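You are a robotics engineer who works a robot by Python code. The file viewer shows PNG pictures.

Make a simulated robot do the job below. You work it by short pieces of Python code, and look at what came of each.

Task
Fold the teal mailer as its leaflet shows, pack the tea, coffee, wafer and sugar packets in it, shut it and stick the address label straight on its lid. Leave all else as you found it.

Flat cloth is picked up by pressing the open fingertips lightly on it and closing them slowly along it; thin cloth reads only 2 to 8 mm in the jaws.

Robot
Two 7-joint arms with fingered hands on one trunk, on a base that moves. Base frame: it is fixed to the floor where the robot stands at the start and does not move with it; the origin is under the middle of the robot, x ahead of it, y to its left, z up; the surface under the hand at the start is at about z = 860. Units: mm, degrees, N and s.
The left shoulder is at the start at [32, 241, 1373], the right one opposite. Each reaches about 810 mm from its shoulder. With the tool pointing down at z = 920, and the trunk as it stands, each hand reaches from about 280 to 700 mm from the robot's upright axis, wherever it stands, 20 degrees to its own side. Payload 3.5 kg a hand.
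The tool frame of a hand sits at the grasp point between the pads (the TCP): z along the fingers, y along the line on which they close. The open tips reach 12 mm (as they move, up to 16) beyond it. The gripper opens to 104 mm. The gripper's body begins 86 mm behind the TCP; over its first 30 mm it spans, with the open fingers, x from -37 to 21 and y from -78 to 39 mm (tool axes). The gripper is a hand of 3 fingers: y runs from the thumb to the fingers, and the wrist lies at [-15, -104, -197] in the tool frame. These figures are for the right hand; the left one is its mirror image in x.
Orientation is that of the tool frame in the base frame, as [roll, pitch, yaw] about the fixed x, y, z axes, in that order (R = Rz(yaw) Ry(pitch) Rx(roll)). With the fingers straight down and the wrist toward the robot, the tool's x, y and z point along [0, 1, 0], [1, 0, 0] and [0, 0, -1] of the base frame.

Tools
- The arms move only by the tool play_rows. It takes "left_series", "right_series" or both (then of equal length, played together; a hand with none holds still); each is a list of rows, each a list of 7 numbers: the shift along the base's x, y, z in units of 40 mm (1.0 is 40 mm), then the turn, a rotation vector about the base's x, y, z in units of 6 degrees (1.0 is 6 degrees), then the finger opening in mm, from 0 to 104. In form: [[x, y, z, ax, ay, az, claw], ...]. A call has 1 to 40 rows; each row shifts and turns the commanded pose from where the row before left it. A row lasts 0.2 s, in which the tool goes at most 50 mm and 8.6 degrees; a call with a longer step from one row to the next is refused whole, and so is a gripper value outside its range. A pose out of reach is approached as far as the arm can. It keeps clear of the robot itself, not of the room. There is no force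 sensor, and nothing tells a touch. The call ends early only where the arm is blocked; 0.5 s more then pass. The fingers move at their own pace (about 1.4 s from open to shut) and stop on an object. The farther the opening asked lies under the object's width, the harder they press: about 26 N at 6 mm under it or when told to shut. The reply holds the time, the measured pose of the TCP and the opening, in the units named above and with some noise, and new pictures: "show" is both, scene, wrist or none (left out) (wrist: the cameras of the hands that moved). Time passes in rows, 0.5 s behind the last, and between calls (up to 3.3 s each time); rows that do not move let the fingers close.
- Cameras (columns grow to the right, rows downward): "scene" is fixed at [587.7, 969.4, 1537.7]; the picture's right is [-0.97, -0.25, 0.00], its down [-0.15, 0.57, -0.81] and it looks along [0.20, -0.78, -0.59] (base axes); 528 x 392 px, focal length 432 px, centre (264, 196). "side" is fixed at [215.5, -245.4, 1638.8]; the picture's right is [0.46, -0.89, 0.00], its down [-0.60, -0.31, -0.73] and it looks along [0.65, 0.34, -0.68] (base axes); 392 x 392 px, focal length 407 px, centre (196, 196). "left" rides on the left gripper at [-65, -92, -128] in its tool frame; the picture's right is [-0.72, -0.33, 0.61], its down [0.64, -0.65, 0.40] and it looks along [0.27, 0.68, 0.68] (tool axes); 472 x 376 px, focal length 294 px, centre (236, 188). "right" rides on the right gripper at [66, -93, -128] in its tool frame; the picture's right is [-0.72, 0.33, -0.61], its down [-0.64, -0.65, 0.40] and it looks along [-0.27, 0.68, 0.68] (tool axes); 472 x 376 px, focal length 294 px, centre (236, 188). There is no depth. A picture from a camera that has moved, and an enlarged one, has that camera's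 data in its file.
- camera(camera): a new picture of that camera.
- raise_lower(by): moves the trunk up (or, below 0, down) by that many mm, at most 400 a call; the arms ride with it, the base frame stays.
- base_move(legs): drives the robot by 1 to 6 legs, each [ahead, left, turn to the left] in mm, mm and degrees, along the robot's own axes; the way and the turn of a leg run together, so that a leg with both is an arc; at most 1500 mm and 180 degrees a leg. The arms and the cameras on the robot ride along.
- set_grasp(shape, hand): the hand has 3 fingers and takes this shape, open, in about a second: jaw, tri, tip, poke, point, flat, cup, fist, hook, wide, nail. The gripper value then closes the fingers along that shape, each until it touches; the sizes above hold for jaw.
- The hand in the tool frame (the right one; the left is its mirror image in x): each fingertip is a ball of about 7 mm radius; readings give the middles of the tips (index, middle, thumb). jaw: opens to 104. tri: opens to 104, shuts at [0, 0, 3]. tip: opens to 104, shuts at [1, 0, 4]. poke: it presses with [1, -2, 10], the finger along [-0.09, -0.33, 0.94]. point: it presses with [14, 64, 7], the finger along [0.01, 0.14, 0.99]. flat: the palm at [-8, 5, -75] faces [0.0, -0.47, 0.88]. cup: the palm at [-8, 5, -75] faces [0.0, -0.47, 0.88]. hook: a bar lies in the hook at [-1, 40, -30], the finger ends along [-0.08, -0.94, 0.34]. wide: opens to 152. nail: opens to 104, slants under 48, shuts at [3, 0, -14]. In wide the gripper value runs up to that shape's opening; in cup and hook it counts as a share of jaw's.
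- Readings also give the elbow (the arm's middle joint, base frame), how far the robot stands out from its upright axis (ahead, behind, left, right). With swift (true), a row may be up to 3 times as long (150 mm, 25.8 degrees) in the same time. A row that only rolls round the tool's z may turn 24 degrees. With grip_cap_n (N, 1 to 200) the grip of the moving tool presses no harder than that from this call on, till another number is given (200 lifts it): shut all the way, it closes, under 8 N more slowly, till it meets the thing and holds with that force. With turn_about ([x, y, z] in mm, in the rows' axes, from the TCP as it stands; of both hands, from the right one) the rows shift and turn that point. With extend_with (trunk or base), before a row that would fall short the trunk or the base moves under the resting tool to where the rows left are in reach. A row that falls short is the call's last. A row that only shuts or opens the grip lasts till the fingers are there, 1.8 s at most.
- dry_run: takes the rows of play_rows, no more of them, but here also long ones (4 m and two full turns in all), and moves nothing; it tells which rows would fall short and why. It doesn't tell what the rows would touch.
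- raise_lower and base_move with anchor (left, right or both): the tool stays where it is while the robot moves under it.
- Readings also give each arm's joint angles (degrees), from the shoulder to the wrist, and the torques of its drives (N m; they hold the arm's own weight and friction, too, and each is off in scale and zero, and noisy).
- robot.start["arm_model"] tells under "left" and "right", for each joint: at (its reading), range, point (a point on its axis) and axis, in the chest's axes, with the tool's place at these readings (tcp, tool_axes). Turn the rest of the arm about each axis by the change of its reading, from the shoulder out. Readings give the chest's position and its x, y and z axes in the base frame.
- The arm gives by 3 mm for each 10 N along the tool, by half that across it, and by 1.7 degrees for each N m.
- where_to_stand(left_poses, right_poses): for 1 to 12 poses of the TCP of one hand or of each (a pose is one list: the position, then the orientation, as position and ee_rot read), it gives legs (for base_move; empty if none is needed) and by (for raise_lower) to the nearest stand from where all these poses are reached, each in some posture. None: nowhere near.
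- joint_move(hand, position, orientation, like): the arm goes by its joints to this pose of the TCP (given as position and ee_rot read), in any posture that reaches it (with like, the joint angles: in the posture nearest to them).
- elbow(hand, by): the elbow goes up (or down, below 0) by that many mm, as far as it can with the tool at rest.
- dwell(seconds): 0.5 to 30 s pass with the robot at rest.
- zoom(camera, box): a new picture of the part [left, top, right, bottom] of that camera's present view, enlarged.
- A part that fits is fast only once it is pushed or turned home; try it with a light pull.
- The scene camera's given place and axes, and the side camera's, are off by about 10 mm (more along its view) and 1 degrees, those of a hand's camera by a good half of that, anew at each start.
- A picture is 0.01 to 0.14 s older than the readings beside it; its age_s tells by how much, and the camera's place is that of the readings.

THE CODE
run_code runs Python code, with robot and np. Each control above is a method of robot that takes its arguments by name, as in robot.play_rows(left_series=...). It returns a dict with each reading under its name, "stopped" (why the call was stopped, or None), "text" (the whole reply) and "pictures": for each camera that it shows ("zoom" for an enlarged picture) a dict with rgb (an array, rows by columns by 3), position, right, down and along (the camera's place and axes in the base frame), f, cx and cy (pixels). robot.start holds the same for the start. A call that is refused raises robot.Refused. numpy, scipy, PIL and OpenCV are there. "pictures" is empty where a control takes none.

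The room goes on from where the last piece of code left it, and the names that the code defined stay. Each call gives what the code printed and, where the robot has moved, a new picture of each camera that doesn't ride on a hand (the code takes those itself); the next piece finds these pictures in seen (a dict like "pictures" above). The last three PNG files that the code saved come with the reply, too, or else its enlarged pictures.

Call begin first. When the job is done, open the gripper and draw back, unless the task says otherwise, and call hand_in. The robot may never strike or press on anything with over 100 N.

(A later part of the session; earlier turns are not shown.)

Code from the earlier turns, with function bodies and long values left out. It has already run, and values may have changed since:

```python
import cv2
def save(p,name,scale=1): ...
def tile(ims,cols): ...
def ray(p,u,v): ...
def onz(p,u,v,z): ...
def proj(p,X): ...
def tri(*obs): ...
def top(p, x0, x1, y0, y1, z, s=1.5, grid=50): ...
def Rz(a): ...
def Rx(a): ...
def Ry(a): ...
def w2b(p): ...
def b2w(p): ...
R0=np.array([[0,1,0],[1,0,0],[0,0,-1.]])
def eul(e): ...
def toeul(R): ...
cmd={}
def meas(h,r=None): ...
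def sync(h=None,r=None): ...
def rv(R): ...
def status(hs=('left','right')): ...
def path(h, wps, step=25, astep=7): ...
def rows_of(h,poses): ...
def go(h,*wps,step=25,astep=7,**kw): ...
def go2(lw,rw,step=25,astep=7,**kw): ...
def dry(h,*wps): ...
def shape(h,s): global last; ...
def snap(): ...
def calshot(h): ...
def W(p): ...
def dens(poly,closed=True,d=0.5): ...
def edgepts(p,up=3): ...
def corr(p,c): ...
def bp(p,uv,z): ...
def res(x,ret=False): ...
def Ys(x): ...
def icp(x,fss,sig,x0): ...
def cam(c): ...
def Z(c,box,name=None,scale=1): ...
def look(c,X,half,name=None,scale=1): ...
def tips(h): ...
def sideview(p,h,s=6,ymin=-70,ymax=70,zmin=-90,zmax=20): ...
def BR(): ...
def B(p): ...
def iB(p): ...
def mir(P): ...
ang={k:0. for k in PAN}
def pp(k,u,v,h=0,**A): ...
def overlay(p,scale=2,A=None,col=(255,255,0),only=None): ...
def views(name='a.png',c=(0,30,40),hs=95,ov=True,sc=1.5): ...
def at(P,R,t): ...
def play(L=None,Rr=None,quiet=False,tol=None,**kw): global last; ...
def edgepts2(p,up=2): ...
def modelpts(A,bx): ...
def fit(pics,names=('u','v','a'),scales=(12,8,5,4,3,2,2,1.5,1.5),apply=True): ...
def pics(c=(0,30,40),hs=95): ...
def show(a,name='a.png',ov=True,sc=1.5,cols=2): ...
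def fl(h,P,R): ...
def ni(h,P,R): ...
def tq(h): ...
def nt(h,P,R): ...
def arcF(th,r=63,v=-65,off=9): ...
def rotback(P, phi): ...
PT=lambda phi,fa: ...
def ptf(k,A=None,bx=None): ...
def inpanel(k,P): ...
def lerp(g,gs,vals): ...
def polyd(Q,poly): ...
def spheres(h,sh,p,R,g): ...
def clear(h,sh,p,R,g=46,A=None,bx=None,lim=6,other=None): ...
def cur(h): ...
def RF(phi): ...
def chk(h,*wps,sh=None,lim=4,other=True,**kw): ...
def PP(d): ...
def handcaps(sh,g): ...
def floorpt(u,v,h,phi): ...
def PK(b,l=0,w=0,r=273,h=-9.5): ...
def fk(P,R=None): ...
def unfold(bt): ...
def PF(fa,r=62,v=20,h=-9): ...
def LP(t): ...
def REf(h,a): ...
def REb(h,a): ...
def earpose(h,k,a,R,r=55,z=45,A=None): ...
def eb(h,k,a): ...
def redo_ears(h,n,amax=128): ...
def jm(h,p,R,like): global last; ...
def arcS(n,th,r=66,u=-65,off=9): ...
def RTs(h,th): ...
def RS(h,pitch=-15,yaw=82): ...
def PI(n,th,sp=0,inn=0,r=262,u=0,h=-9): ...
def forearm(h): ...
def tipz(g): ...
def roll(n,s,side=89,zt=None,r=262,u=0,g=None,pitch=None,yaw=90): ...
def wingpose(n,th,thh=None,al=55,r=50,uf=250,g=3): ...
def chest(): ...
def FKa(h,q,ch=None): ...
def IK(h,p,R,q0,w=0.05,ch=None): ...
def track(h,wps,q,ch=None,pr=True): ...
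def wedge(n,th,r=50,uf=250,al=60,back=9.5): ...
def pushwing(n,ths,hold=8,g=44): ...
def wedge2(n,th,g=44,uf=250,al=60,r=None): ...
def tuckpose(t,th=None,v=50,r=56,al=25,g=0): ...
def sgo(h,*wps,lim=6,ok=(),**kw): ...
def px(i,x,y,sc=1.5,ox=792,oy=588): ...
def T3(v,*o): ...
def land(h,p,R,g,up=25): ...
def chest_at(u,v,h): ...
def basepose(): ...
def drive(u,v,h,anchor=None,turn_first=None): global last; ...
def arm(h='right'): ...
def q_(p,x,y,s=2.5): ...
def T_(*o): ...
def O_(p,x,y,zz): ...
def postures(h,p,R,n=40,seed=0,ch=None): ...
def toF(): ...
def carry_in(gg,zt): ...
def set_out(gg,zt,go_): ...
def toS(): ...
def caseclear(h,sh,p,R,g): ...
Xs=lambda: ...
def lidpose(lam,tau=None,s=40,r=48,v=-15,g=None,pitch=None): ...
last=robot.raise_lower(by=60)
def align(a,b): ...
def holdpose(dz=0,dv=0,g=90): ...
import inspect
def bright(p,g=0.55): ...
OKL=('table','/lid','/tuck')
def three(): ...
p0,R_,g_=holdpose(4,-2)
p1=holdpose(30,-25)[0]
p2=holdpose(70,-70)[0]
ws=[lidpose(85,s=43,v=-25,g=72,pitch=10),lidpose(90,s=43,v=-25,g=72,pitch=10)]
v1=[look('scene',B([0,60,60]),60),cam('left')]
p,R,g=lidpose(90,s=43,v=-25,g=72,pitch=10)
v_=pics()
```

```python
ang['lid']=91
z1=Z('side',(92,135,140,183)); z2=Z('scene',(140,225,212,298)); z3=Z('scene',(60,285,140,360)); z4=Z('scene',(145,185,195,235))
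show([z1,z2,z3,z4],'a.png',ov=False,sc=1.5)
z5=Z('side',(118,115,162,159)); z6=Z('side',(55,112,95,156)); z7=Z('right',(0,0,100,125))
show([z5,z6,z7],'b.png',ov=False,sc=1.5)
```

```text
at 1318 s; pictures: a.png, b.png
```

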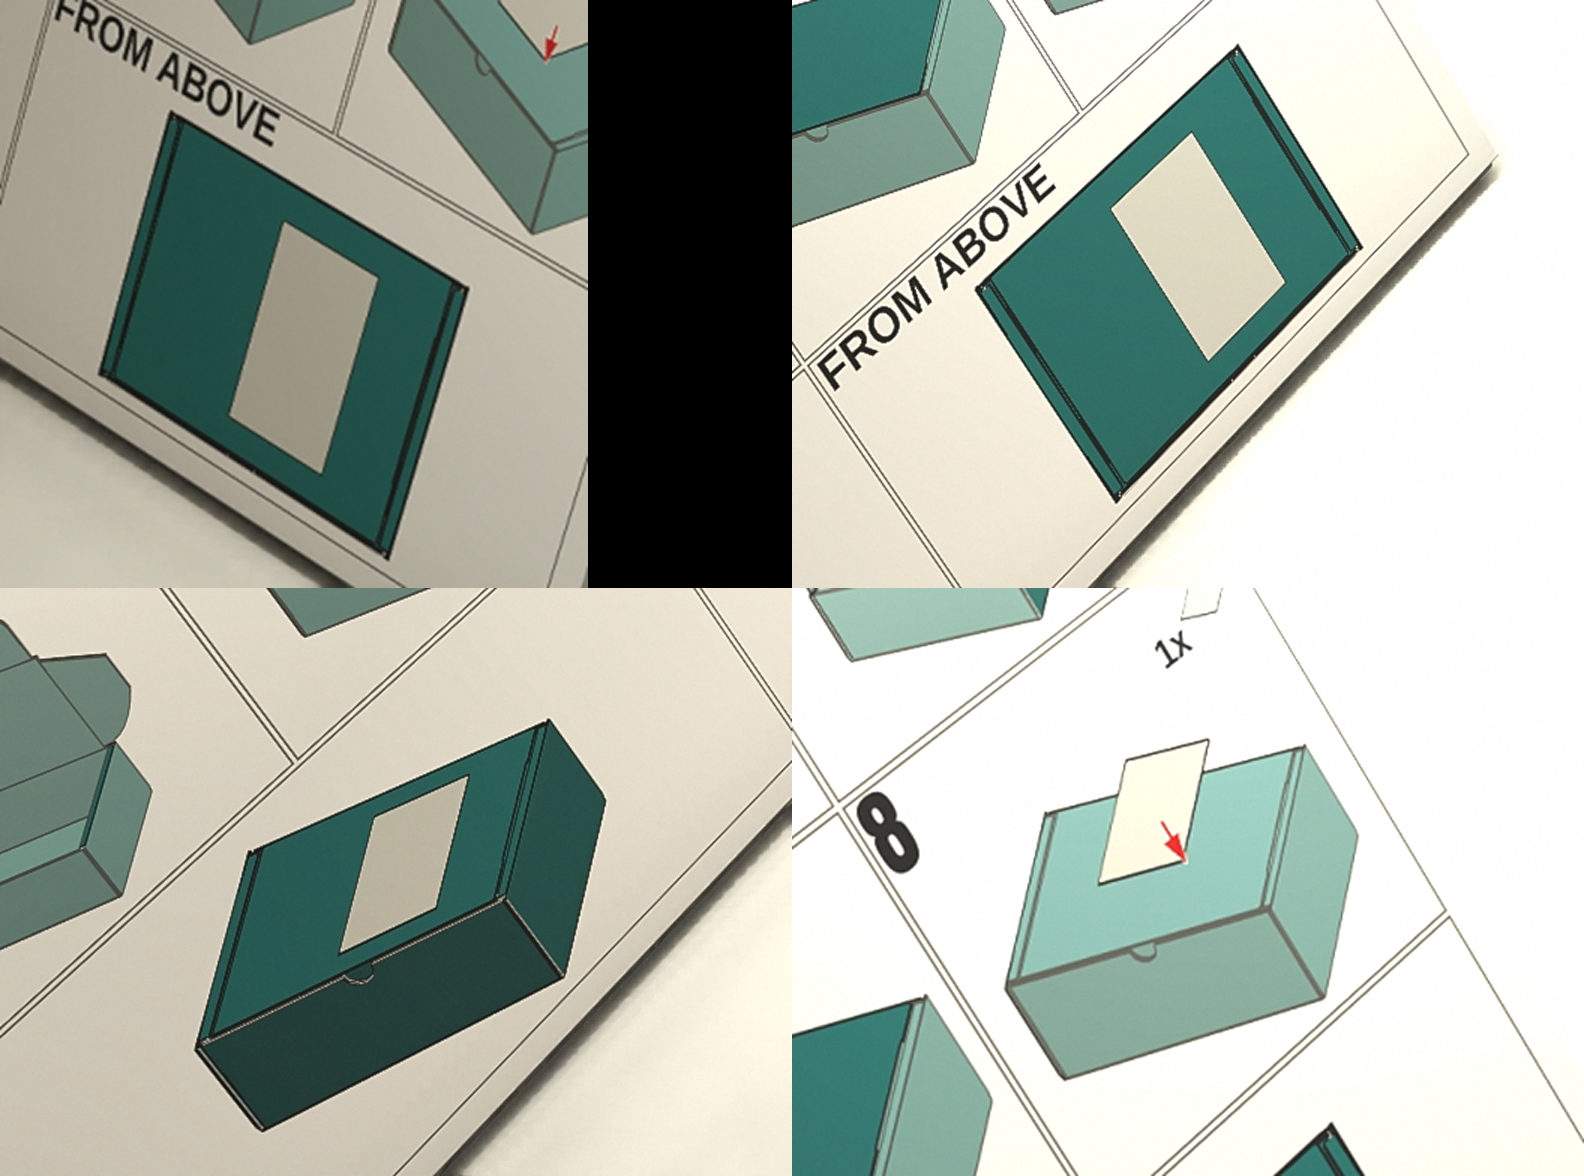

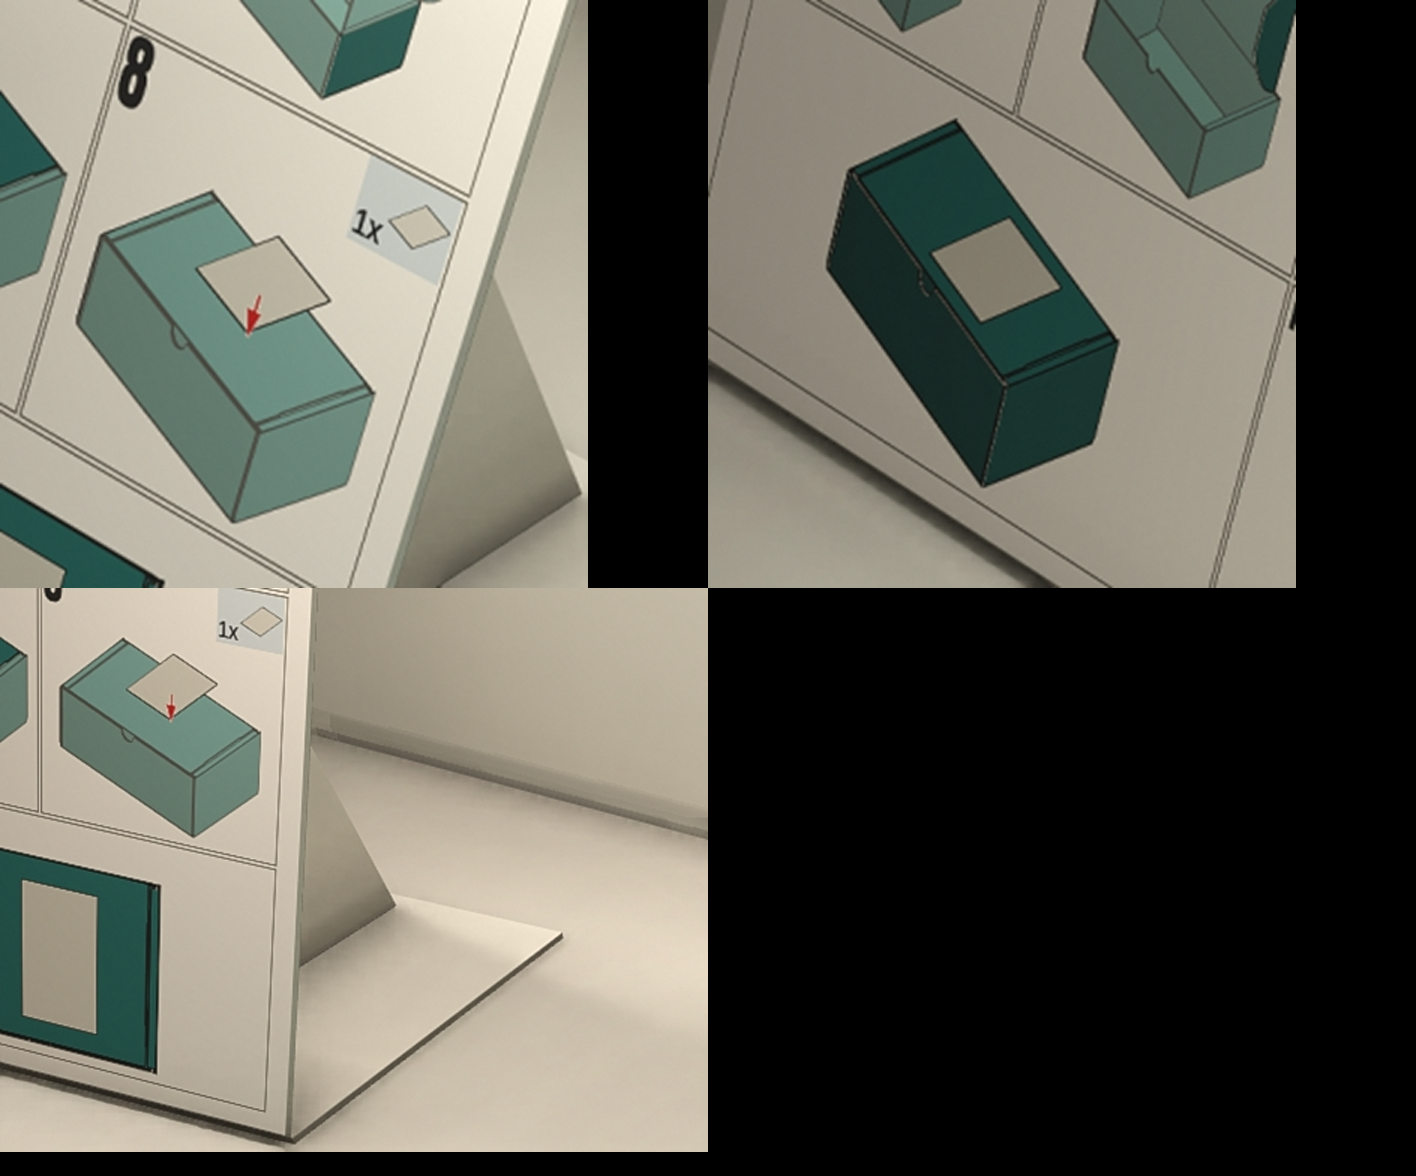

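```python
dst=np.float32([[79,119],[79,-119],[-80,-119],[-80,119]])
for src,lab in (([(171,112),(468,288),(389,558),(100,375)],[(286,222),(378,277),(322,475),(229,415)]),([(976,289),(1238,45),(1362,248),(1117,501)],[(1111,208),(1192,133),(1285,282),(1208,361)])):
    H_=cv2.getPerspectiveTransform(np.float32(src),dst); q=cv2.perspectiveTransform(np.float32([lab]),H_)[0]; print(np.round(q,1).tolist(), q.mean(0))
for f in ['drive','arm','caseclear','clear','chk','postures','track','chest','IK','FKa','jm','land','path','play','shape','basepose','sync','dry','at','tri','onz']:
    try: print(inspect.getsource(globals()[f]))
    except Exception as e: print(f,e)
for j in robot.start['arm_model']['right']['joints'] if 'joints' in robot.start['arm_model']['right'] else [robot.start['arm_model']['right']]: print(j)
```

```text
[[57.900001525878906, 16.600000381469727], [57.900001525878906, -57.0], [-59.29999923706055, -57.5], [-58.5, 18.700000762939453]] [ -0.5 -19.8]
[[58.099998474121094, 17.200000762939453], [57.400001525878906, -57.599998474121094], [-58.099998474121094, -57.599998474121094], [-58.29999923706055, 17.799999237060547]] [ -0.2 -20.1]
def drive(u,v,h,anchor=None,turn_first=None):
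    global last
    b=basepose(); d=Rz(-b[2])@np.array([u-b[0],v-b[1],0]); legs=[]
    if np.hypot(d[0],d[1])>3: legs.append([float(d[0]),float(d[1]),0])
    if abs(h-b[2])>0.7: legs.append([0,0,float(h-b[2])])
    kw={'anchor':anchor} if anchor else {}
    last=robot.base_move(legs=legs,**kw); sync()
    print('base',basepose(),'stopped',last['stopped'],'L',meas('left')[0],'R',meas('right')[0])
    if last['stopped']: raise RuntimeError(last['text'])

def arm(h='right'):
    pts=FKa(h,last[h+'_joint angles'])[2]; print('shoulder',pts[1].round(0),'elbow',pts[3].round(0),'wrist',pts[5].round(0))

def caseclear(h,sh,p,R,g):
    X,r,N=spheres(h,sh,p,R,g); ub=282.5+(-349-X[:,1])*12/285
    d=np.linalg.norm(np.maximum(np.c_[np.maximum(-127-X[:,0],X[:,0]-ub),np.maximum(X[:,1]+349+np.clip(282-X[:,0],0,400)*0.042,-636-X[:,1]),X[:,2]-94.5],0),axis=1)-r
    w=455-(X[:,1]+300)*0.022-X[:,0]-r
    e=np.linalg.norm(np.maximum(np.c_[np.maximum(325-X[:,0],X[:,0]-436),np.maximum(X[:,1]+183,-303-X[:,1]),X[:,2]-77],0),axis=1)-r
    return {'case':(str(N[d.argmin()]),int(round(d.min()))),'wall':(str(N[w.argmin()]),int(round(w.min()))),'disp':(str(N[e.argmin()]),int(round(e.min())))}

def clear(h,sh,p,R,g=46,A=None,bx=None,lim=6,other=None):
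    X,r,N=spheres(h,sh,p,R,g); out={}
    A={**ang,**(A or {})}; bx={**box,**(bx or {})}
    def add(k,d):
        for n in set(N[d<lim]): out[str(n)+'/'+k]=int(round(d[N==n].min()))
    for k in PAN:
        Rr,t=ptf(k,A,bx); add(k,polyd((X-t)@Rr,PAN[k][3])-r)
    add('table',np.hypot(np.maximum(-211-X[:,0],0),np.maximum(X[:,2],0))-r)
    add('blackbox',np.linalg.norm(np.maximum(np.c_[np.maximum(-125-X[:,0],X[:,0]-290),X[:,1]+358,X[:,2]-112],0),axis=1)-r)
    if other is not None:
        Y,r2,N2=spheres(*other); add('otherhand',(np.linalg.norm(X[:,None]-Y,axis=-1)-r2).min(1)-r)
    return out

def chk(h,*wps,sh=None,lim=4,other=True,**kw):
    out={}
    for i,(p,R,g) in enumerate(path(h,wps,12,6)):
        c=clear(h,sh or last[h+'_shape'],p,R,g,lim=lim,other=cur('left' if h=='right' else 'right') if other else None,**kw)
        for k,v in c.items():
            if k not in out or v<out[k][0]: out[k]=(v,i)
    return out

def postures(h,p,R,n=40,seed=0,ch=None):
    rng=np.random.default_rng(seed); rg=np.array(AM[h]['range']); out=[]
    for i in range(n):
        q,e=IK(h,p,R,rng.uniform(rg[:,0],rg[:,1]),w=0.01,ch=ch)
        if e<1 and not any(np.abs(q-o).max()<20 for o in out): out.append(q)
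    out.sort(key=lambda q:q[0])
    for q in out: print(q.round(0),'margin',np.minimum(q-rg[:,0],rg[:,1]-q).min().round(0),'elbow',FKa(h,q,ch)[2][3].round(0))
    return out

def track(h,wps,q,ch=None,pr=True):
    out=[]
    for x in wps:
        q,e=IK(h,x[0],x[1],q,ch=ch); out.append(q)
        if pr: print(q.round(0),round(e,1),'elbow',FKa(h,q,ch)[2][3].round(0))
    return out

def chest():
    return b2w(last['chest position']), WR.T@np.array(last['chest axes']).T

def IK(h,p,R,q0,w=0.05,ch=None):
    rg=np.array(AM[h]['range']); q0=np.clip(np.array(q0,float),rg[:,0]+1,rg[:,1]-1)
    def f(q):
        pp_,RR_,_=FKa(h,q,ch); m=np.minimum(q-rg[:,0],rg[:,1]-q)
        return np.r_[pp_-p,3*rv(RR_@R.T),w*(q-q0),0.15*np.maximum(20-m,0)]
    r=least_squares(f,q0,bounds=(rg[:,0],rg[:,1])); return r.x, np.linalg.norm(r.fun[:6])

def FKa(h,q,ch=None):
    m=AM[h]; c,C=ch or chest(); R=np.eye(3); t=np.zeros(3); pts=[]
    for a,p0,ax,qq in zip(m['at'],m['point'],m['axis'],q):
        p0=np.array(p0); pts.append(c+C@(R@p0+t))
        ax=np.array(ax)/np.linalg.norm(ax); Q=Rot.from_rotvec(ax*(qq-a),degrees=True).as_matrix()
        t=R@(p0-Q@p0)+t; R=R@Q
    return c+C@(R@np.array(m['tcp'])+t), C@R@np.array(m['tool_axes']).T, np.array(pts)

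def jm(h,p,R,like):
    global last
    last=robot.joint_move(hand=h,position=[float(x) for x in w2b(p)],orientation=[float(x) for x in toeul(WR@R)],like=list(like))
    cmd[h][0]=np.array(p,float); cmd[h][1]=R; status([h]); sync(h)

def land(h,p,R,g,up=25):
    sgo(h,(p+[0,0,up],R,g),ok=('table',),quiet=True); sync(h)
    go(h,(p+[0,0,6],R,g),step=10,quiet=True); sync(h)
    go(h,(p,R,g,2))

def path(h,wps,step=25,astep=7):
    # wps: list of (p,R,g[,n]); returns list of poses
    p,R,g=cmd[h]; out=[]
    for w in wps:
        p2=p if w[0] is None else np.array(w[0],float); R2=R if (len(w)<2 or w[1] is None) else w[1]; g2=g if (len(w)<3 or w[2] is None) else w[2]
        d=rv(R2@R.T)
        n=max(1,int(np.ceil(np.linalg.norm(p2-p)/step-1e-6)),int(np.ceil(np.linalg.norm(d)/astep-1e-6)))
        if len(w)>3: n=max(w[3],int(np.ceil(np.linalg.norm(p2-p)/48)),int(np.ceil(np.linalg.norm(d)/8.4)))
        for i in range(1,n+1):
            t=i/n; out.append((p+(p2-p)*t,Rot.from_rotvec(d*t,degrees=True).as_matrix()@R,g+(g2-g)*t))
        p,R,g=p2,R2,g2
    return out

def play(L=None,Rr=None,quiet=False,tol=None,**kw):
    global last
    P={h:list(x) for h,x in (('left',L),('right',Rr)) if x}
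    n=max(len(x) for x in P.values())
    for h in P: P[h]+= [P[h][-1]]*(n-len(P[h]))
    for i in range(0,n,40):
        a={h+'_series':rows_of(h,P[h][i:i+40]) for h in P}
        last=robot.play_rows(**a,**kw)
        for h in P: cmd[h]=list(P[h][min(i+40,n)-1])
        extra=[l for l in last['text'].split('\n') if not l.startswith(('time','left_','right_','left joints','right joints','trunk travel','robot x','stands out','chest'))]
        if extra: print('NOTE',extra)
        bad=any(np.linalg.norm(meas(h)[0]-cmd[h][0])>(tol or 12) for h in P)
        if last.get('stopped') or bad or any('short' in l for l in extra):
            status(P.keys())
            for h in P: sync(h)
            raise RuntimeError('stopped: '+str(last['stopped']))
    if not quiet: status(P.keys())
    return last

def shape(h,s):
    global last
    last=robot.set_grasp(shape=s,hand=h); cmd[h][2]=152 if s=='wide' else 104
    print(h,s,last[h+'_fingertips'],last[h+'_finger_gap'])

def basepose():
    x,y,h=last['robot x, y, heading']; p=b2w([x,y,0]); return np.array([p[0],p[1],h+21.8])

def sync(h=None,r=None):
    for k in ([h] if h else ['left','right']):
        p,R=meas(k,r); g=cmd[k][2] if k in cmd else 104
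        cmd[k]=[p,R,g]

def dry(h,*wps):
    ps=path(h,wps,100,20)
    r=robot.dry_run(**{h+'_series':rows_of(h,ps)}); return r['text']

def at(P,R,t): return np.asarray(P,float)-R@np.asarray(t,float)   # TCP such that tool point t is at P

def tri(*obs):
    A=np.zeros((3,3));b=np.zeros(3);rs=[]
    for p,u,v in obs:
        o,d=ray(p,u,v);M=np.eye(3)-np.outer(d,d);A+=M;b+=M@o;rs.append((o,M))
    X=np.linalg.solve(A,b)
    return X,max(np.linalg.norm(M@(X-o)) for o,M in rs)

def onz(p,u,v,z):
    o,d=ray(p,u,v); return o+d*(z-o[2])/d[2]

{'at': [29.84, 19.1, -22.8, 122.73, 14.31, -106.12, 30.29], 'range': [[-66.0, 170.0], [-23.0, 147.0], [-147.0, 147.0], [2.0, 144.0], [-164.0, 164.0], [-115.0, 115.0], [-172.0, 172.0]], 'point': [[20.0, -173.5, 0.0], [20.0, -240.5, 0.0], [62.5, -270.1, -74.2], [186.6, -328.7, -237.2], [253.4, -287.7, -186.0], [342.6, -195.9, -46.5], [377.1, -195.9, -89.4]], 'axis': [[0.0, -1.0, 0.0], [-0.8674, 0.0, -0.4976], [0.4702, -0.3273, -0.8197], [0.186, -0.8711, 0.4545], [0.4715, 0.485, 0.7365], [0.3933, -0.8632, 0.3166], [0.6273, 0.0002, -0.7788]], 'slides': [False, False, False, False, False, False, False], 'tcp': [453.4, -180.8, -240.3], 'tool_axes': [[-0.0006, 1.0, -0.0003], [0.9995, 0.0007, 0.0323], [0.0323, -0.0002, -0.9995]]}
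at 1318 s; pictures: none, as the robot has not moved
```

```python
def chestat(u,v,h):
    c,C=chest(); b=basepose(); Q=Rz(h-b[2]); return np.array([u,v,0])+Q@(c-np.array([b[0],b[1],0])), Q@C
print(basepose(), chest()[0]); arm('right'); arm('left')
LA=1.6
def RA(th,yaw=LA): return Rz(yaw)@Ry(-(90-th))@R0
def RB(th,yaw=LA): return RA(th,yaw)@Rz(180)
Pt=np.array([306,-245,76.8])
for st in [(-485,-100,30),(-485,-60,40)]:
    ch=chestat(*st); print(st,'shoulder',FKa('right',last['right_joint angles'],ch)[2][1].round(0))
    for nm,R in (('A28',RA(28)),('B10',RB(10))):
        print(nm,'wrist',(Pt+R@np.array([-15,-104,-197])).round(0), caseclear('right','jaw',Pt,R,30), clear('right','jaw',Pt,R,30,lim=40)); postures('right',Pt,R,n=25,ch=ch)
```

```text
[-616.5  -22.4    0. ] [-591.   -24.2  427. ]
shoulder [-572. -265.  426.] elbow [-418. -464.  258.] wrist [-181. -326.  314.]
shoulder [-570.  216.  426.] elbow [-286.  250.  326.] wrist [-252.  -26.  357.]
(-485, -100, 30) shoulder [-325. -288.  426.]
A28 wrist [  84. -266.   77.] {'case': ('wrist', 21), 'wall': ('middle', 125), 'disp': ('middletip', 11)} {'cam/table': 35, 'wrist/table': 32, 'wrist/blackbox': 22}
[  21.   26.   -6.   57. -114.  -30.  142.] margin 30.0 elbow [-168. -345.  173.]
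[  22.   18.    8.   57. -137.  -24.  152.] margin 20.0 elbow [-178. -318.  162.]
[ 24.  34. -24.  57.  86.  39. -42.] margin 55.0 elbow [-149. -370.  193.]
[  31.    0.   48.   57.  131.  -25. -152.] margin 20.0 elbow [-179. -229.  166.]
[ 37.  45. -61.  57. -68. -55. 141.] margin 31.0 elbow [-110. -389.  238.]
[  39.   -5.   65.   57.  107.  -33. -143.] margin 18.0 elbow [-167. -199.  183.]
[ 49.  47. -87.  57. -54. -63. 147.] margin 25.0 elbow [ -86. -384.  267.]
[  60.   46. -110.   57.  -42.  -69.  153.] margin 19.0 elbow [ -67. -369.  289.]
[  65.   -3.  120.   57. -122.   61.   32.] margin 20.0 elbow [-100. -166.  264.]
[  65.   45. -121.   57.  144.   72.  -24.] margin 20.0 elbow [ -59. -359.  300.]
[  68.   -1.  127.   57.   52.  -64. -150.] margin 20.0 elbow [ -89. -171.  275.]
B10 wrist [ 130. -235.  213.] {'case': ('body', 81), 'wall': ('thumbtip', 134), 'disp': ('indextip', 12)} {'middletip/table': 33, 'index/table': 24, 'indextip/table': 33, 'middle/table': 24}
[  34.   41.  -25.   72.   19.  -55. -137.] margin 35.0 elbow [-109. -380.  234.]
[  49.   52.  -58.   72.   29.  -49. -119.] margin 53.0 elbow [ -80. -404.  291.]
[  60.   55.  -77.   72. -147.   45.   70.] margin 17.0 elbow [ -67. -404.  320.]
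[ 64. -13.  85.  72. 147.  45. -46.] margin 10.0 elbow [-119. -122.  278.]
[  68.   55.  -91.   72.   35.  -42. -103.] margin 56.0 elbow [ -58. -401.  339.]
[  84.   53. -118.   72. -142.   36.   90.] margin 22.0 elbow [ -42. -384.  377.]
[ 89.  -6. 128.  72. 141.  28. -85.] margin 17.0 elbow [ -69. -132.  382.]
[ 89.  -6. 128.  72. -39. -28.  95.] margin 17.0 elbow [ -69. -132.  382.]
(-485, -60, 40) shoulder [-295. -217.  426.]
A28 wrist [  84. -266.   77.] {'case': ('wrist', 21), 'wall': ('middle', 125), 'disp': ('middletip', 11)} {'cam/table': 35, 'wrist/table': 32, 'wrist/blackbox': 22}
[   2.   34.    9.   67. -109.  -31.  145.] margin 27.0 elbow [-168. -336.  178.]
[  4.  50. -19.  67.  99.  48. -37.] margin 65.0 elbow [-129. -373.  226.]
[  6.  53. -25.  67. -77. -51. 144.] margin 28.0 elbow [-121. -375.  235.]
[  19.    8.   53.   67.  133.  -22. -140.] margin 31.0 elbow [-182. -210.  144.]
[ 21.  62. -57.  66. -61. -63. 149.] margin 23.0 elbow [ -85. -373.  273.]
[ 37.  65. -83.  67. -51. -70. 154.] margin 18.0 elbow [ -62. -362.  296.]
[  43.    1.   94.   66.   80.  -49. -126.] margin 24.0 elbow [-128. -123.  191.]
[  54.    4.  112.   67. -115.   61.   49.] margin 27.0 elbow [ -94. -109.  226.]
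[  62.   62. -125.   67.  144.   79.  -16.] margin 20.0 elbow [ -33. -329.  324.]
[  63.    9.  127.   66.   52.  -70. -137.] margin 20.0 elbow [ -64. -113.  259.]
B10 wrist [ 130. -235.  213.] {'case': ('body', 81), 'wall': ('thumbtip', 134), 'disp': ('indextip', 12)} {'middletip/table': 33, 'index/table': 24, 'indextip/table': 33, 'middle/table': 24}
[  10.   61.  -14.   82.   28.  -49. -127.] margin 45.0 elbow [ -96. -389.  275.]
[  21.   71.  -38.   82. -149.   43.   68.] margin 15.0 elbow [ -73. -395.  321.]
[  41.   75.  -66.   82.   31.  -39. -102.] margin 62.0 elbow [ -58. -391.  351.]
[  78.   75. -112.   82. -149.   34.   92.] margin 15.0 elbow [ -40. -376.  386.]
[ 89.   7. 127.  82. -31. -40.  85.] margin 20.0 elbow [-30. -77. 381.]
[ 89.   8. 127.  82. 149.  40. -96.] margin 15.0 elbow [-30. -77. 382.]
at 1318 s; pictures: none, as the robot has not moved
```

```python
b=basepose()
pl=np.array([b[0]+380,b[1]+340,220.]); Rl=Rz(-30)@R0
w1=(cmd['left'][0]+[0,0,50],cmd['left'][1],72)
sgo('left',w1,(pl,Rl,72),step=35)
pr=np.array([-140,-380,290.])
sgo('right',(cmd['right'][0]+[0,-20,80],cmd['right'][1],60),(pr,Rz(-10)@R0,40),step=35)
pB=np.array([b[0]+447,b[1]-426,280.]); RBp=RB(20,-28)
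qs=postures('right',pB,RBp,n=25)
arm('right')
```

```text
left p [-235.9  314.9  219.6] err [ 0.5 -2.7 -0.4] rerr [-0.5 -0.4  0. ] gap 72.7 J [ 75.  95. -74. 130.  85. -49.   7.]
right p [-139.4 -381.4  292.3] err [ 0.6 -1.4  2.3] rerr [-0.   0.3  0.2] gap 38.2 J [ 60.  66. -35. 117.  59. -93.  47.]
[-46. 101.  51. 131.  63. -79. -99.] margin 13.0 elbow [-498. -556.  465.]
[ -36.  103.   39.  131. -116.   76.   83.] margin 13.0 elbow [-498. -553.  480.]
[ -18.  115.   15.  131. -113.   63.   89.] margin 13.0 elbow [-495. -534.  543.]
[-14. 128.   4. 131.  69. -51. -85.] margin 13.0 elbow [-487. -502.  595.]
[  46.   75.  -33.  131.   56.  -96. -109.] margin 13.0 elbow [-490. -551.  374.]
[  48.   75.  -34.  131. -124.   96.   72.] margin 13.0 elbow [-491. -552.  377.]
[ 51. -21.  38. 131. 137. 114. -37.] margin 1.0 elbow [-344. -175.  246.]
[  51.  -21.   39.  131.  -43. -114.  142.] margin 1.0 elbow [-344. -172.  248.]
[  64.   79.  -54.  131.   58.  -91. -105.] margin 13.0 elbow [-494. -556.  402.]
[ 132.   79. -127.  131. -117.   80.   81.] margin 13.0 elbow [-498. -556.  463.]
[146. -19. 143. 131. -67. -28.  88.] margin 4.0 elbow [-374. -184.  644.]
[147. -18. 144. 131. 114.  28. -92.] margin 3.0 elbow [-375. -186.  645.]
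shoulder [-570. -264.  427.] elbow [-442. -532.  368.] wrist [-244. -378.  490.]
at 1323 s; pictures: scene, side
```

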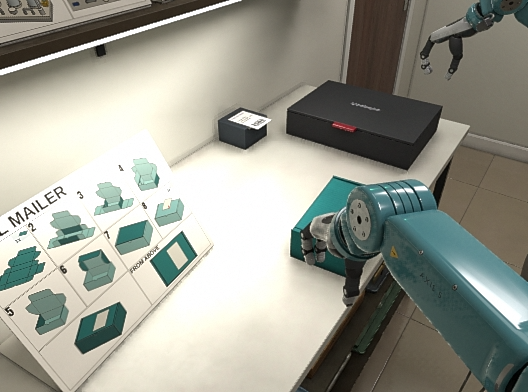

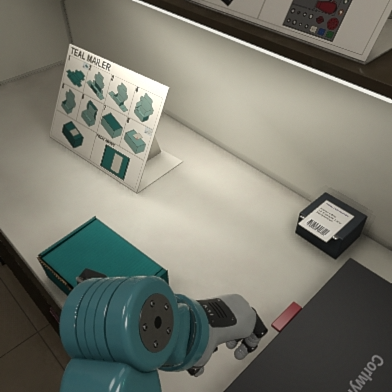

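```python
pB=np.array([-100,-420,270.]); RBp=RB(20,-20)
q0=np.array(last['right_joint angles']); q1,e=IK('right',pB,RBp,[60,70,-45,115,58,-80,-108]); print(q1.round(0),e)
mn=1e9
for t in np.linspace(0,1,11):
    p_,R_,pts=FKa('right',q0+(q1-q0)*t); X,r,N=spheres('right','jaw',p_,R_,40); mn=min(mn,(X[:,2]-r).min())
print('lowest',mn)
if mn>170:
    jm('right',pB,RBp,q1); arm('right')
save(cam('right'),'a.png',1.5)
```

```text
[  63.   66.  -51.  118.   54.  -90. -117.] 0.01882913764995294
lowest 221.69234625815025
right p [ -98.7 -420.3  270.5] err [ 1.3 -0.3  0.5] rerr [ 0.  -0.2 -0. ] gap 39.4 J [  62.   66.  -51.  118.   54.  -90. -117.]
shoulder [-571. -266.  427.] elbow [-442. -534.  369.] wrist [-235. -357.  435.]
at 1327 s; pictures: scene, side, a.png
```

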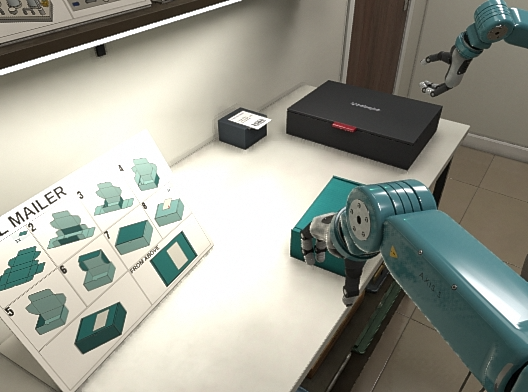

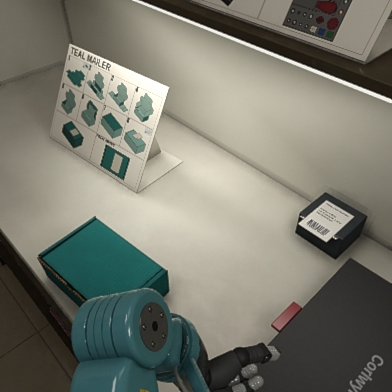

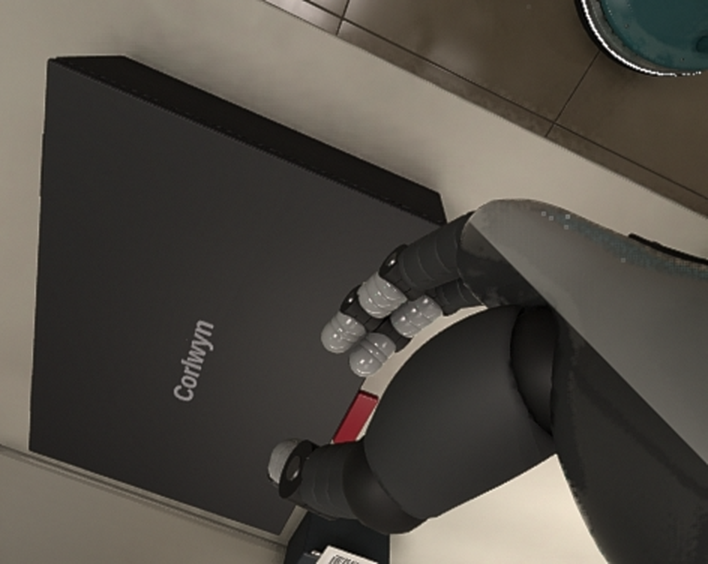

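```python
drive(-502,-100,30); arm('right')
w=(np.array([215,-245,150.]),RB(12),40)
print(dry('right',w)); print(caseclear('right','jaw',*w))
sgo('right',w,step=25); arm('right')
a=[cam('right'),look('scene',[340,-245,70],26),look('side',[340,-245,70],42)]
show(a,'a.png',ov=False)
```

```text
base [-506.5 -104.3   30.4] stopped None L [-350.1  383.4  219.3] R [ 143.5 -179.   269.9]
shoulder [-341. -286.  428.] elbow [ -93. -449.  369.] wrist [  -6. -192.  436.]
every row is in reach
right fingertips at the last pose, as now bent (base frame): [[808.0, -172.0, 983.0], [814.0, -157.0, 983.0], [820.0, -170.0, 1037.0]]
{'case': ('index', 92), 'wall': ('thumbtip', 223), 'disp': ('indextip', 114)}
right p [ 213.2 -244.4  151.7] err [-1.8  0.6  1.7] rerr [-0.   0.2 -0. ] gap 39.4 J [  47.   67.  -56.  102.   33.  -66. -109.]
shoulder [-340. -286.  427.] elbow [-112. -463.  336.] wrist [  43. -233.  294.]
at 1331 s; pictures: scene, side, a.png
```

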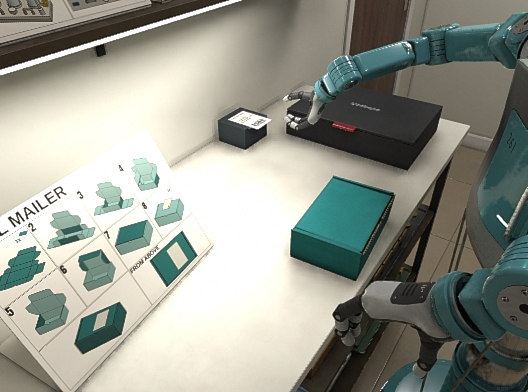

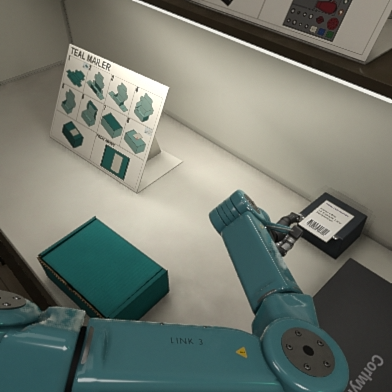

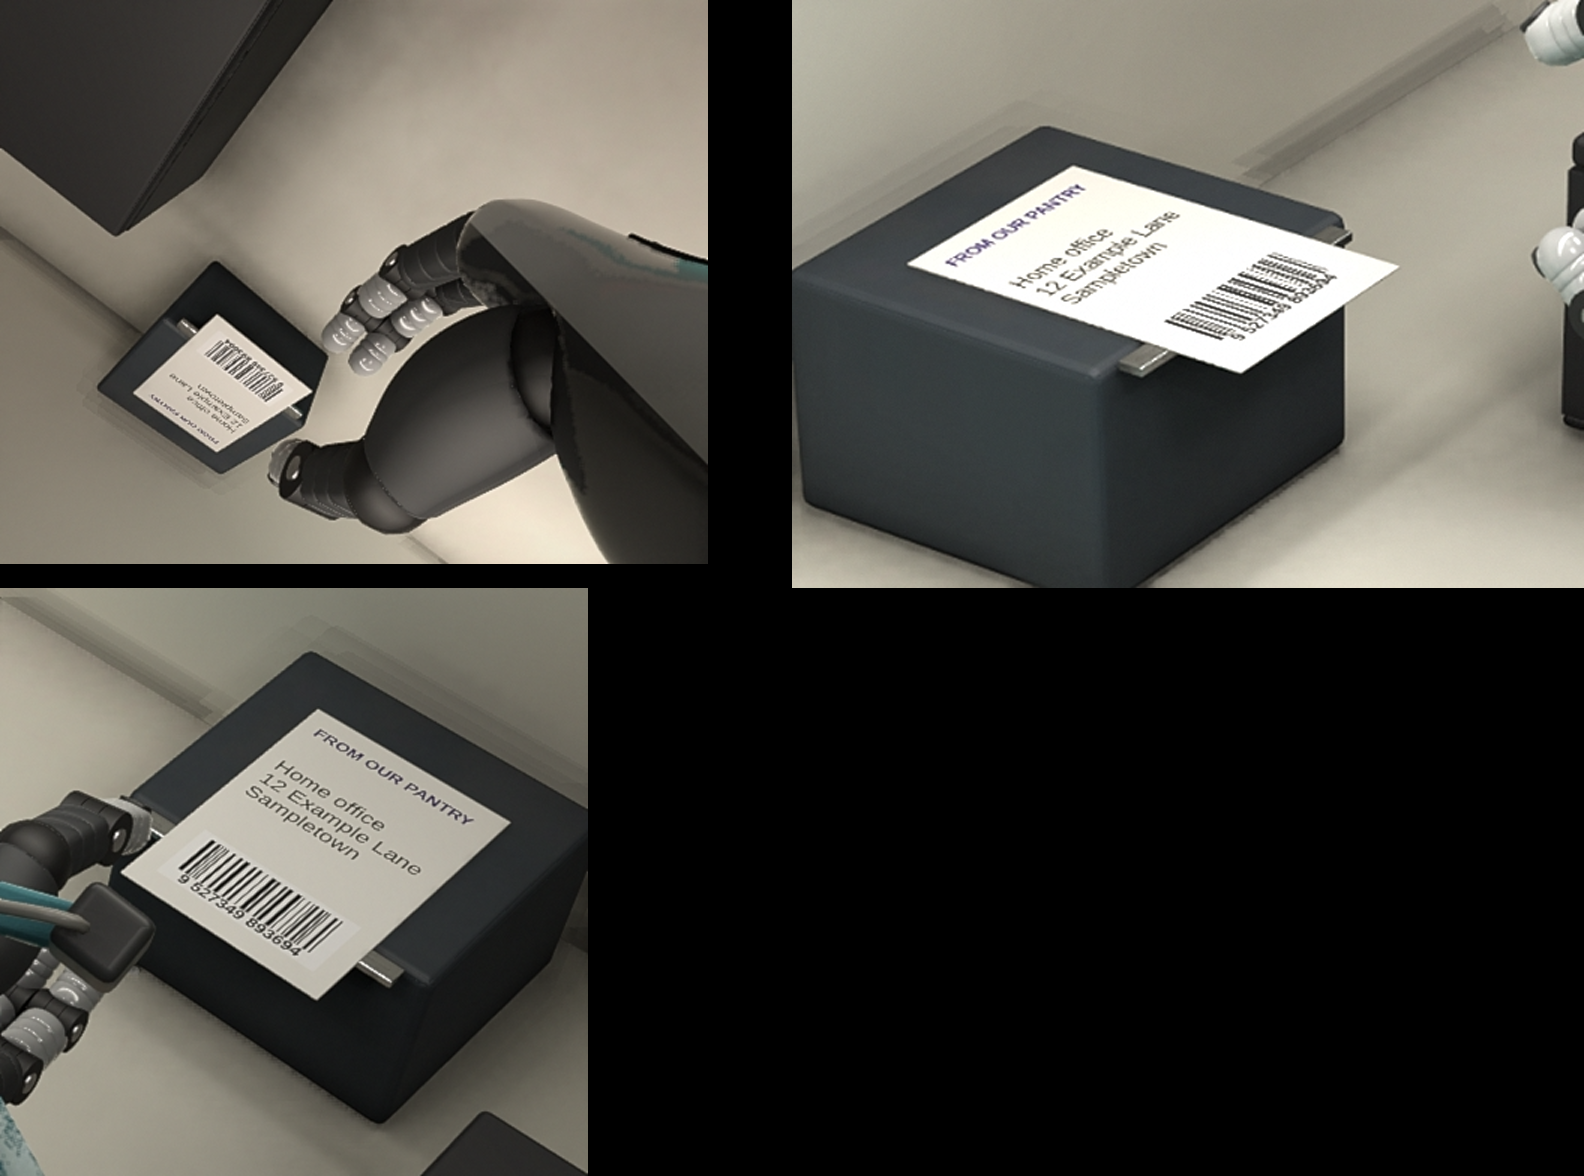

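```python
def s15(x,y): return ((x+0.5)/1.5-0.5,(y+0.5)/1.5-0.5)
obs={'FL':[(218,452),(114,265),(318,121)],'FR':[(133,392),(282,166),(511,235)],'NR':[(217,314),(607,267),(317,412)],'NL':[(313,391),(449,373),(121,287)]}
LC={}
for k,o in obs.items():
    X,e=tri(*[(p,*s15(*q)) for p,q in zip(a,o)]); X2,e2=tri(*[(p,*s15(*q)) for p,q in list(zip(a,o))[1:]]); LC[k]=X
    print(k,X.round(1),round(e,1),'fixed only',X2.round(1),round(e2,1),'hand on z',onz(a[0],*s15(*o[0]),X2[2]).round(1))
print('bar',onz(a[2],*s15(392,400),73).round(1),onz(a[2],*s15(404,386),75).round(1),onz(a[1],*s15(345,372),75).round(1),onz(a[1],*s15(328,364),75).round(1))
print(last['right_fingertips'])
zr=Z('right',(70,190,230,318)); save(zr,'a.png',2)
```

```text
FL [ 407.4 -203.4   77.4] 1.2 fixed only [ 408.  -204.1   76.5] 0.9 hand on z [ 410.2 -201.5   76.5]
FR [ 409.2 -280.2   77.4] 1.2 fixed only [ 409.4 -280.8   76.9] 0.9 hand on z [ 411.1 -279.2   76.9]
NR [ 296.2 -282.8   76.8] 1.4 fixed only [ 296.1 -283.3   76.2] 0.8 hand on z [ 298.2 -281.9   76.2]
NL [ 293.5 -206.8   76.9] 1.5 fixed only [ 293.6 -207.5   75.8] 0.6 hand on z [ 296.3 -204.7   75.8]
bar [ 322.2 -294.9   73. ] [ 328.3 -294.7   75. ] [ 316.8 -192.5   75. ] [ 323.3 -193.5   75. ]
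[[5.9, 26.9, 3.6], [-10.1, 27.6, 4.0], [0.2, -27.3, 2.9]]
at 1331 s; pictures: a.png
```

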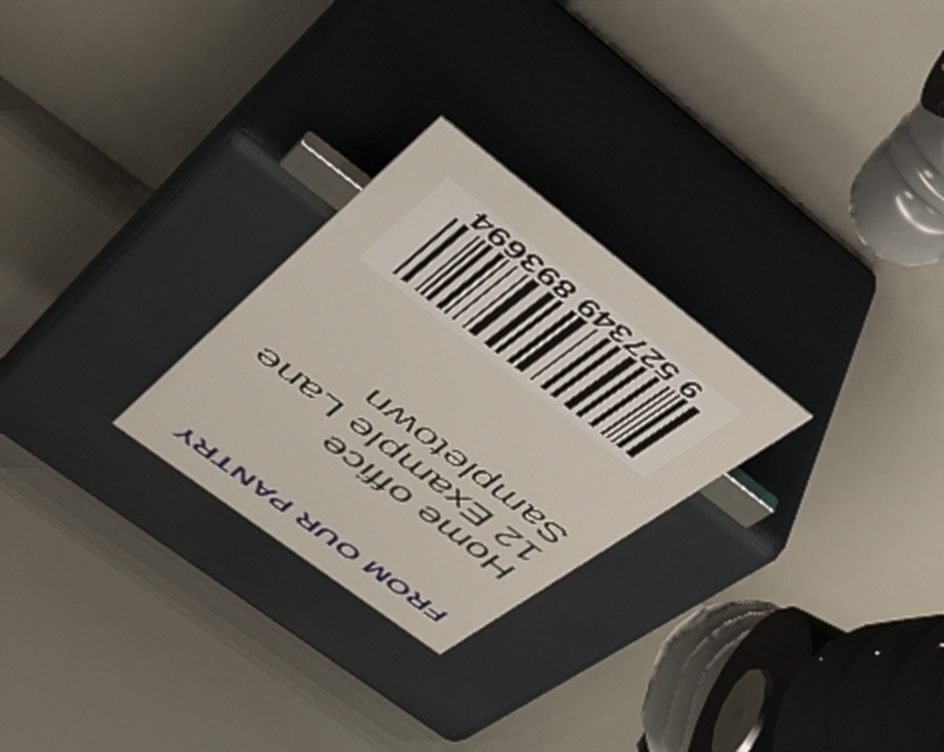

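```python
Rg=RB(3); eu=Rz(LA)@np.array([1,0,0.]); Pn=np.array([295.6,-244.6,76.8])
pg=at(Pn+11*eu,Rg,[-1,-0.3,3.5]); print(pg, caseclear('right','jaw',pg,Rg,26), clear('right','jaw',pg,Rg,26,lim=40))
w1=(pg-45*eu,Rg,26); print(dry('right',w1,(pg,Rg,26)))
sgo('right',(pg-60*eu+[0,0,25],Rg,26),w1,step=15); sync('right'); go('right',(pg-28*eu,Rg,26),step=8); sync('right'); arm('right')
print(tips('right').round(1))
a=[Z('right',(120,150,330,318)),look('scene',[310,-245,70],22),look('side',[310,-245,70],36)]
show(a,'a.png',ov=False)
```

```text
[ 303.1 -245.4   76.7] {'case': ('cam', 74), 'wall': ('thumbtip', 139), 'disp': ('indextip', 12)} {'middletip/table': 34, 'index/table': 21, 'indextip/table': 34, 'middle/table': 21}
every row is in reach
right fingertips at the last pose, as now bent (base frame): [[894.0, -207.0, 910.0], [900.0, -191.0, 910.0], [898.0, -202.0, 965.0]]
right p [ 257.  -246.2   76.7] err [-1.1  0.5  0. ] rerr [ 0.  -0.  -0.1] gap 23.7 J [  41.   57.  -59.   83.   13.  -49. -101.]
right p [ 276.3 -246.    76.9] err [1.2 0.2 0.2] rerr [-0.   0.1 -0.2] gap 23.7 J [  44.   55.  -59.   78.   15.  -47. -104.]
shoulder [-341. -286.  427.] elbow [-106. -418.  287.] wrist [  84. -236.  192.]
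[[ 279.5 -252.5   56.9]
 [ 278.6 -234.3   56.9]
 [ 280.1 -246.5   96.7]]
at 1334 s; pictures: scene, side, a.png
```

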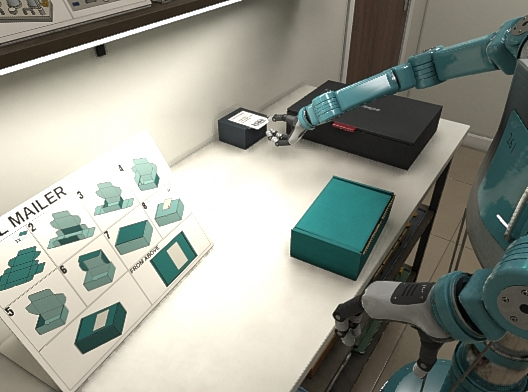

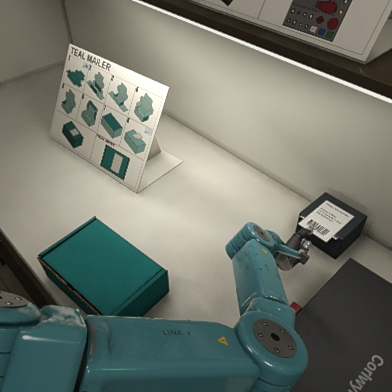

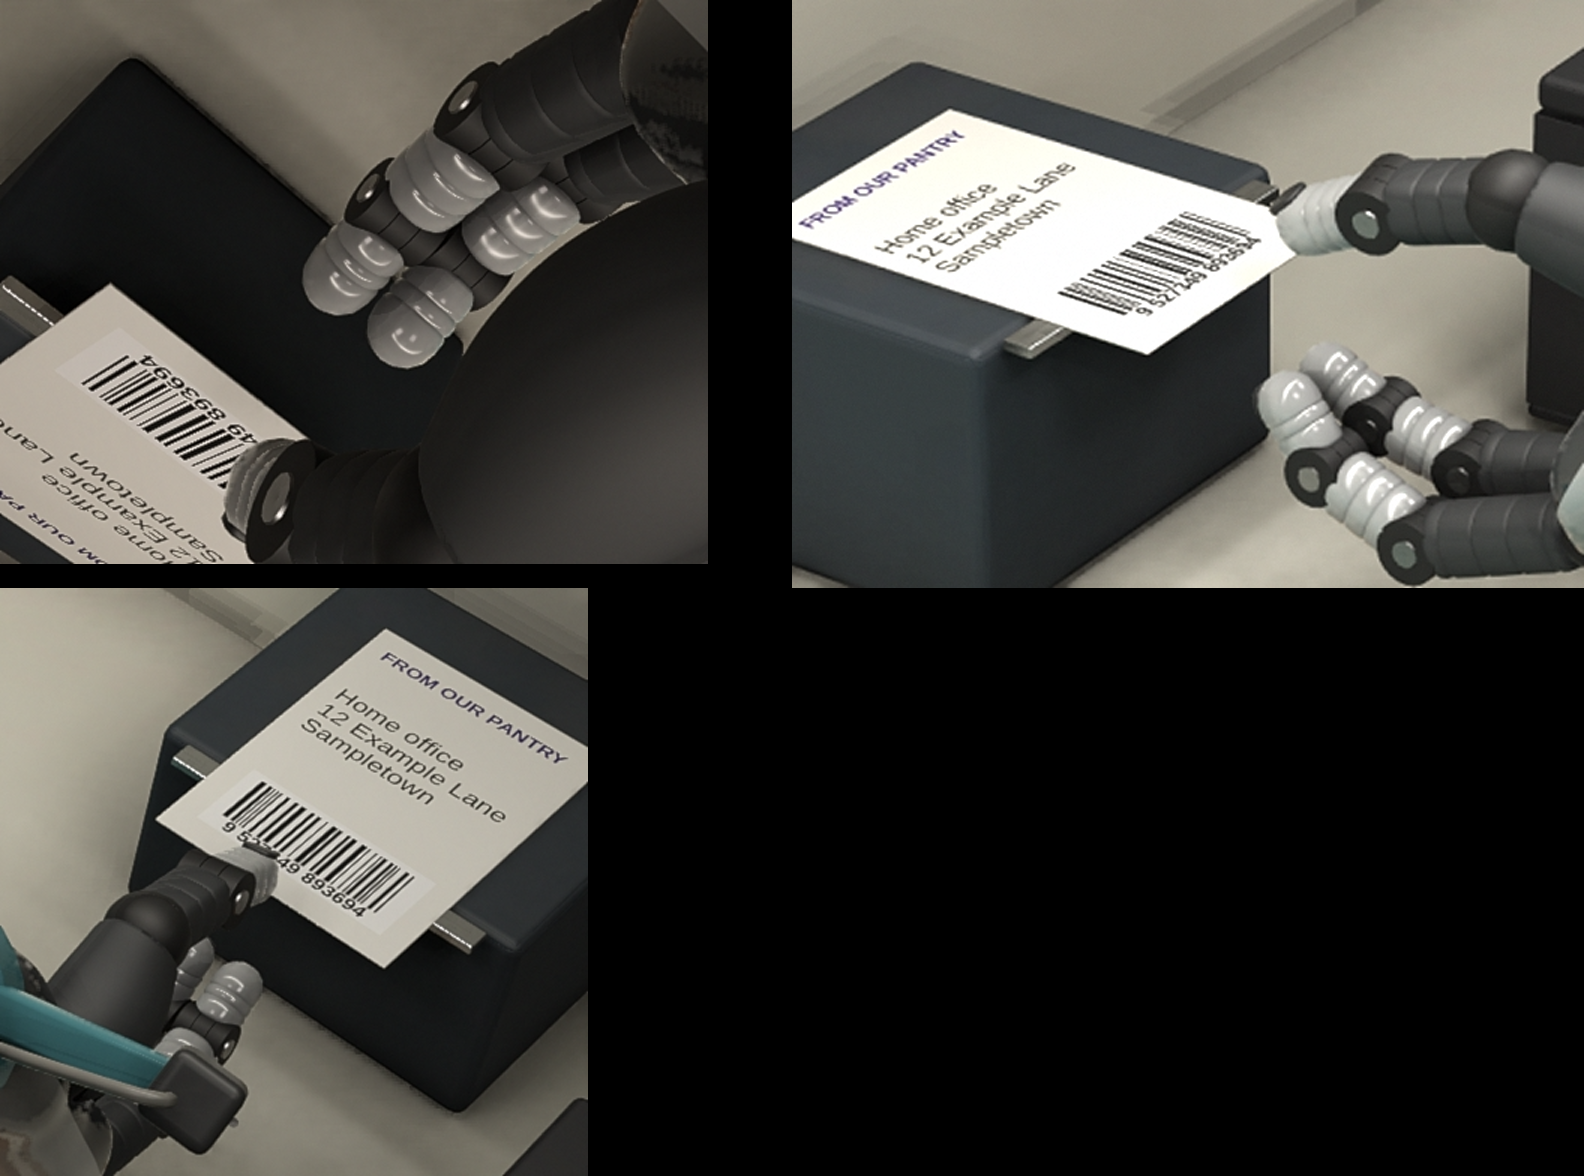

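```python
print('index',tri((a[1],*s15(536,364)),(a[2],*s15(238,398)),(a[0],*s15(335,282))),tri((a[1],*s15(536,364)),(a[2],*s15(238,398))))
print('thumb',tri((a[1],*s15(510,226)),(a[2],*s15(254,284))))
print('NR',tri((a[0],*s15(111,284)),(a[2],*s15(384,380))),'NL',tri((a[1],*s15(355,354)),(a[2],*s15(156,231))))
for p in a: print([np.round(np.array(proj(p,t))*1.5,0).tolist() for t in tips('right')])
go('right',(pg-8*eu,Rg,22),step=6); sync('right'); go('right',(pg,Rg,22,3))
print(tips('right').round(1))
a=[Z('right',(120,150,330,318)),look('scene',[310,-245,70],18),look('side',[310,-245,70],30)]
show(a,'a.png',ov=False)
```

```text
index (array([ 276.3, -253.2,   59.6]), np.float64(1.2050762877241838)) (array([ 276.3, -253.5,   58.9]), np.float64(0.23146288177434418))
thumb (array([ 279.9, -246.9,   96.5]), np.float64(1.4034576527062579))
NR (array([ 296.6, -282.7,   77.1]), np.float64(0.5019894989165006)) NL (array([ 294. , -207. ,   76.2]), np.float64(0.9206570354874447))
[[334.0, 273.0], [404.0, 331.0], [274.0, 481.0]]
[[521.0, 368.0], [478.0, 399.0], [504.0, 221.0]]
[[240.0, 395.0], [186.0, 360.0], [250.0, 286.0]]
right p [ 294.7 -245.5   76.5] err [-0.4  0.1 -0.2] rerr [-0.   0.1 -0.2] gap 22.2 J [  46.   52.  -60.   71.   17.  -44. -108.]
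right p [ 302.  -245.2   76.8] err [-1.1  0.2  0.1] rerr [ 0.  -0.   0.3] gap 22.2 J [  47.   51.  -60.   68.   18.  -42. -110.]
[[ 304.4 -250.5   59.1]
 [ 305.2 -234.6   58.3]
 [ 305.8 -245.6   96.6]]
at 1336 s; pictures: scene, side, a.png
```

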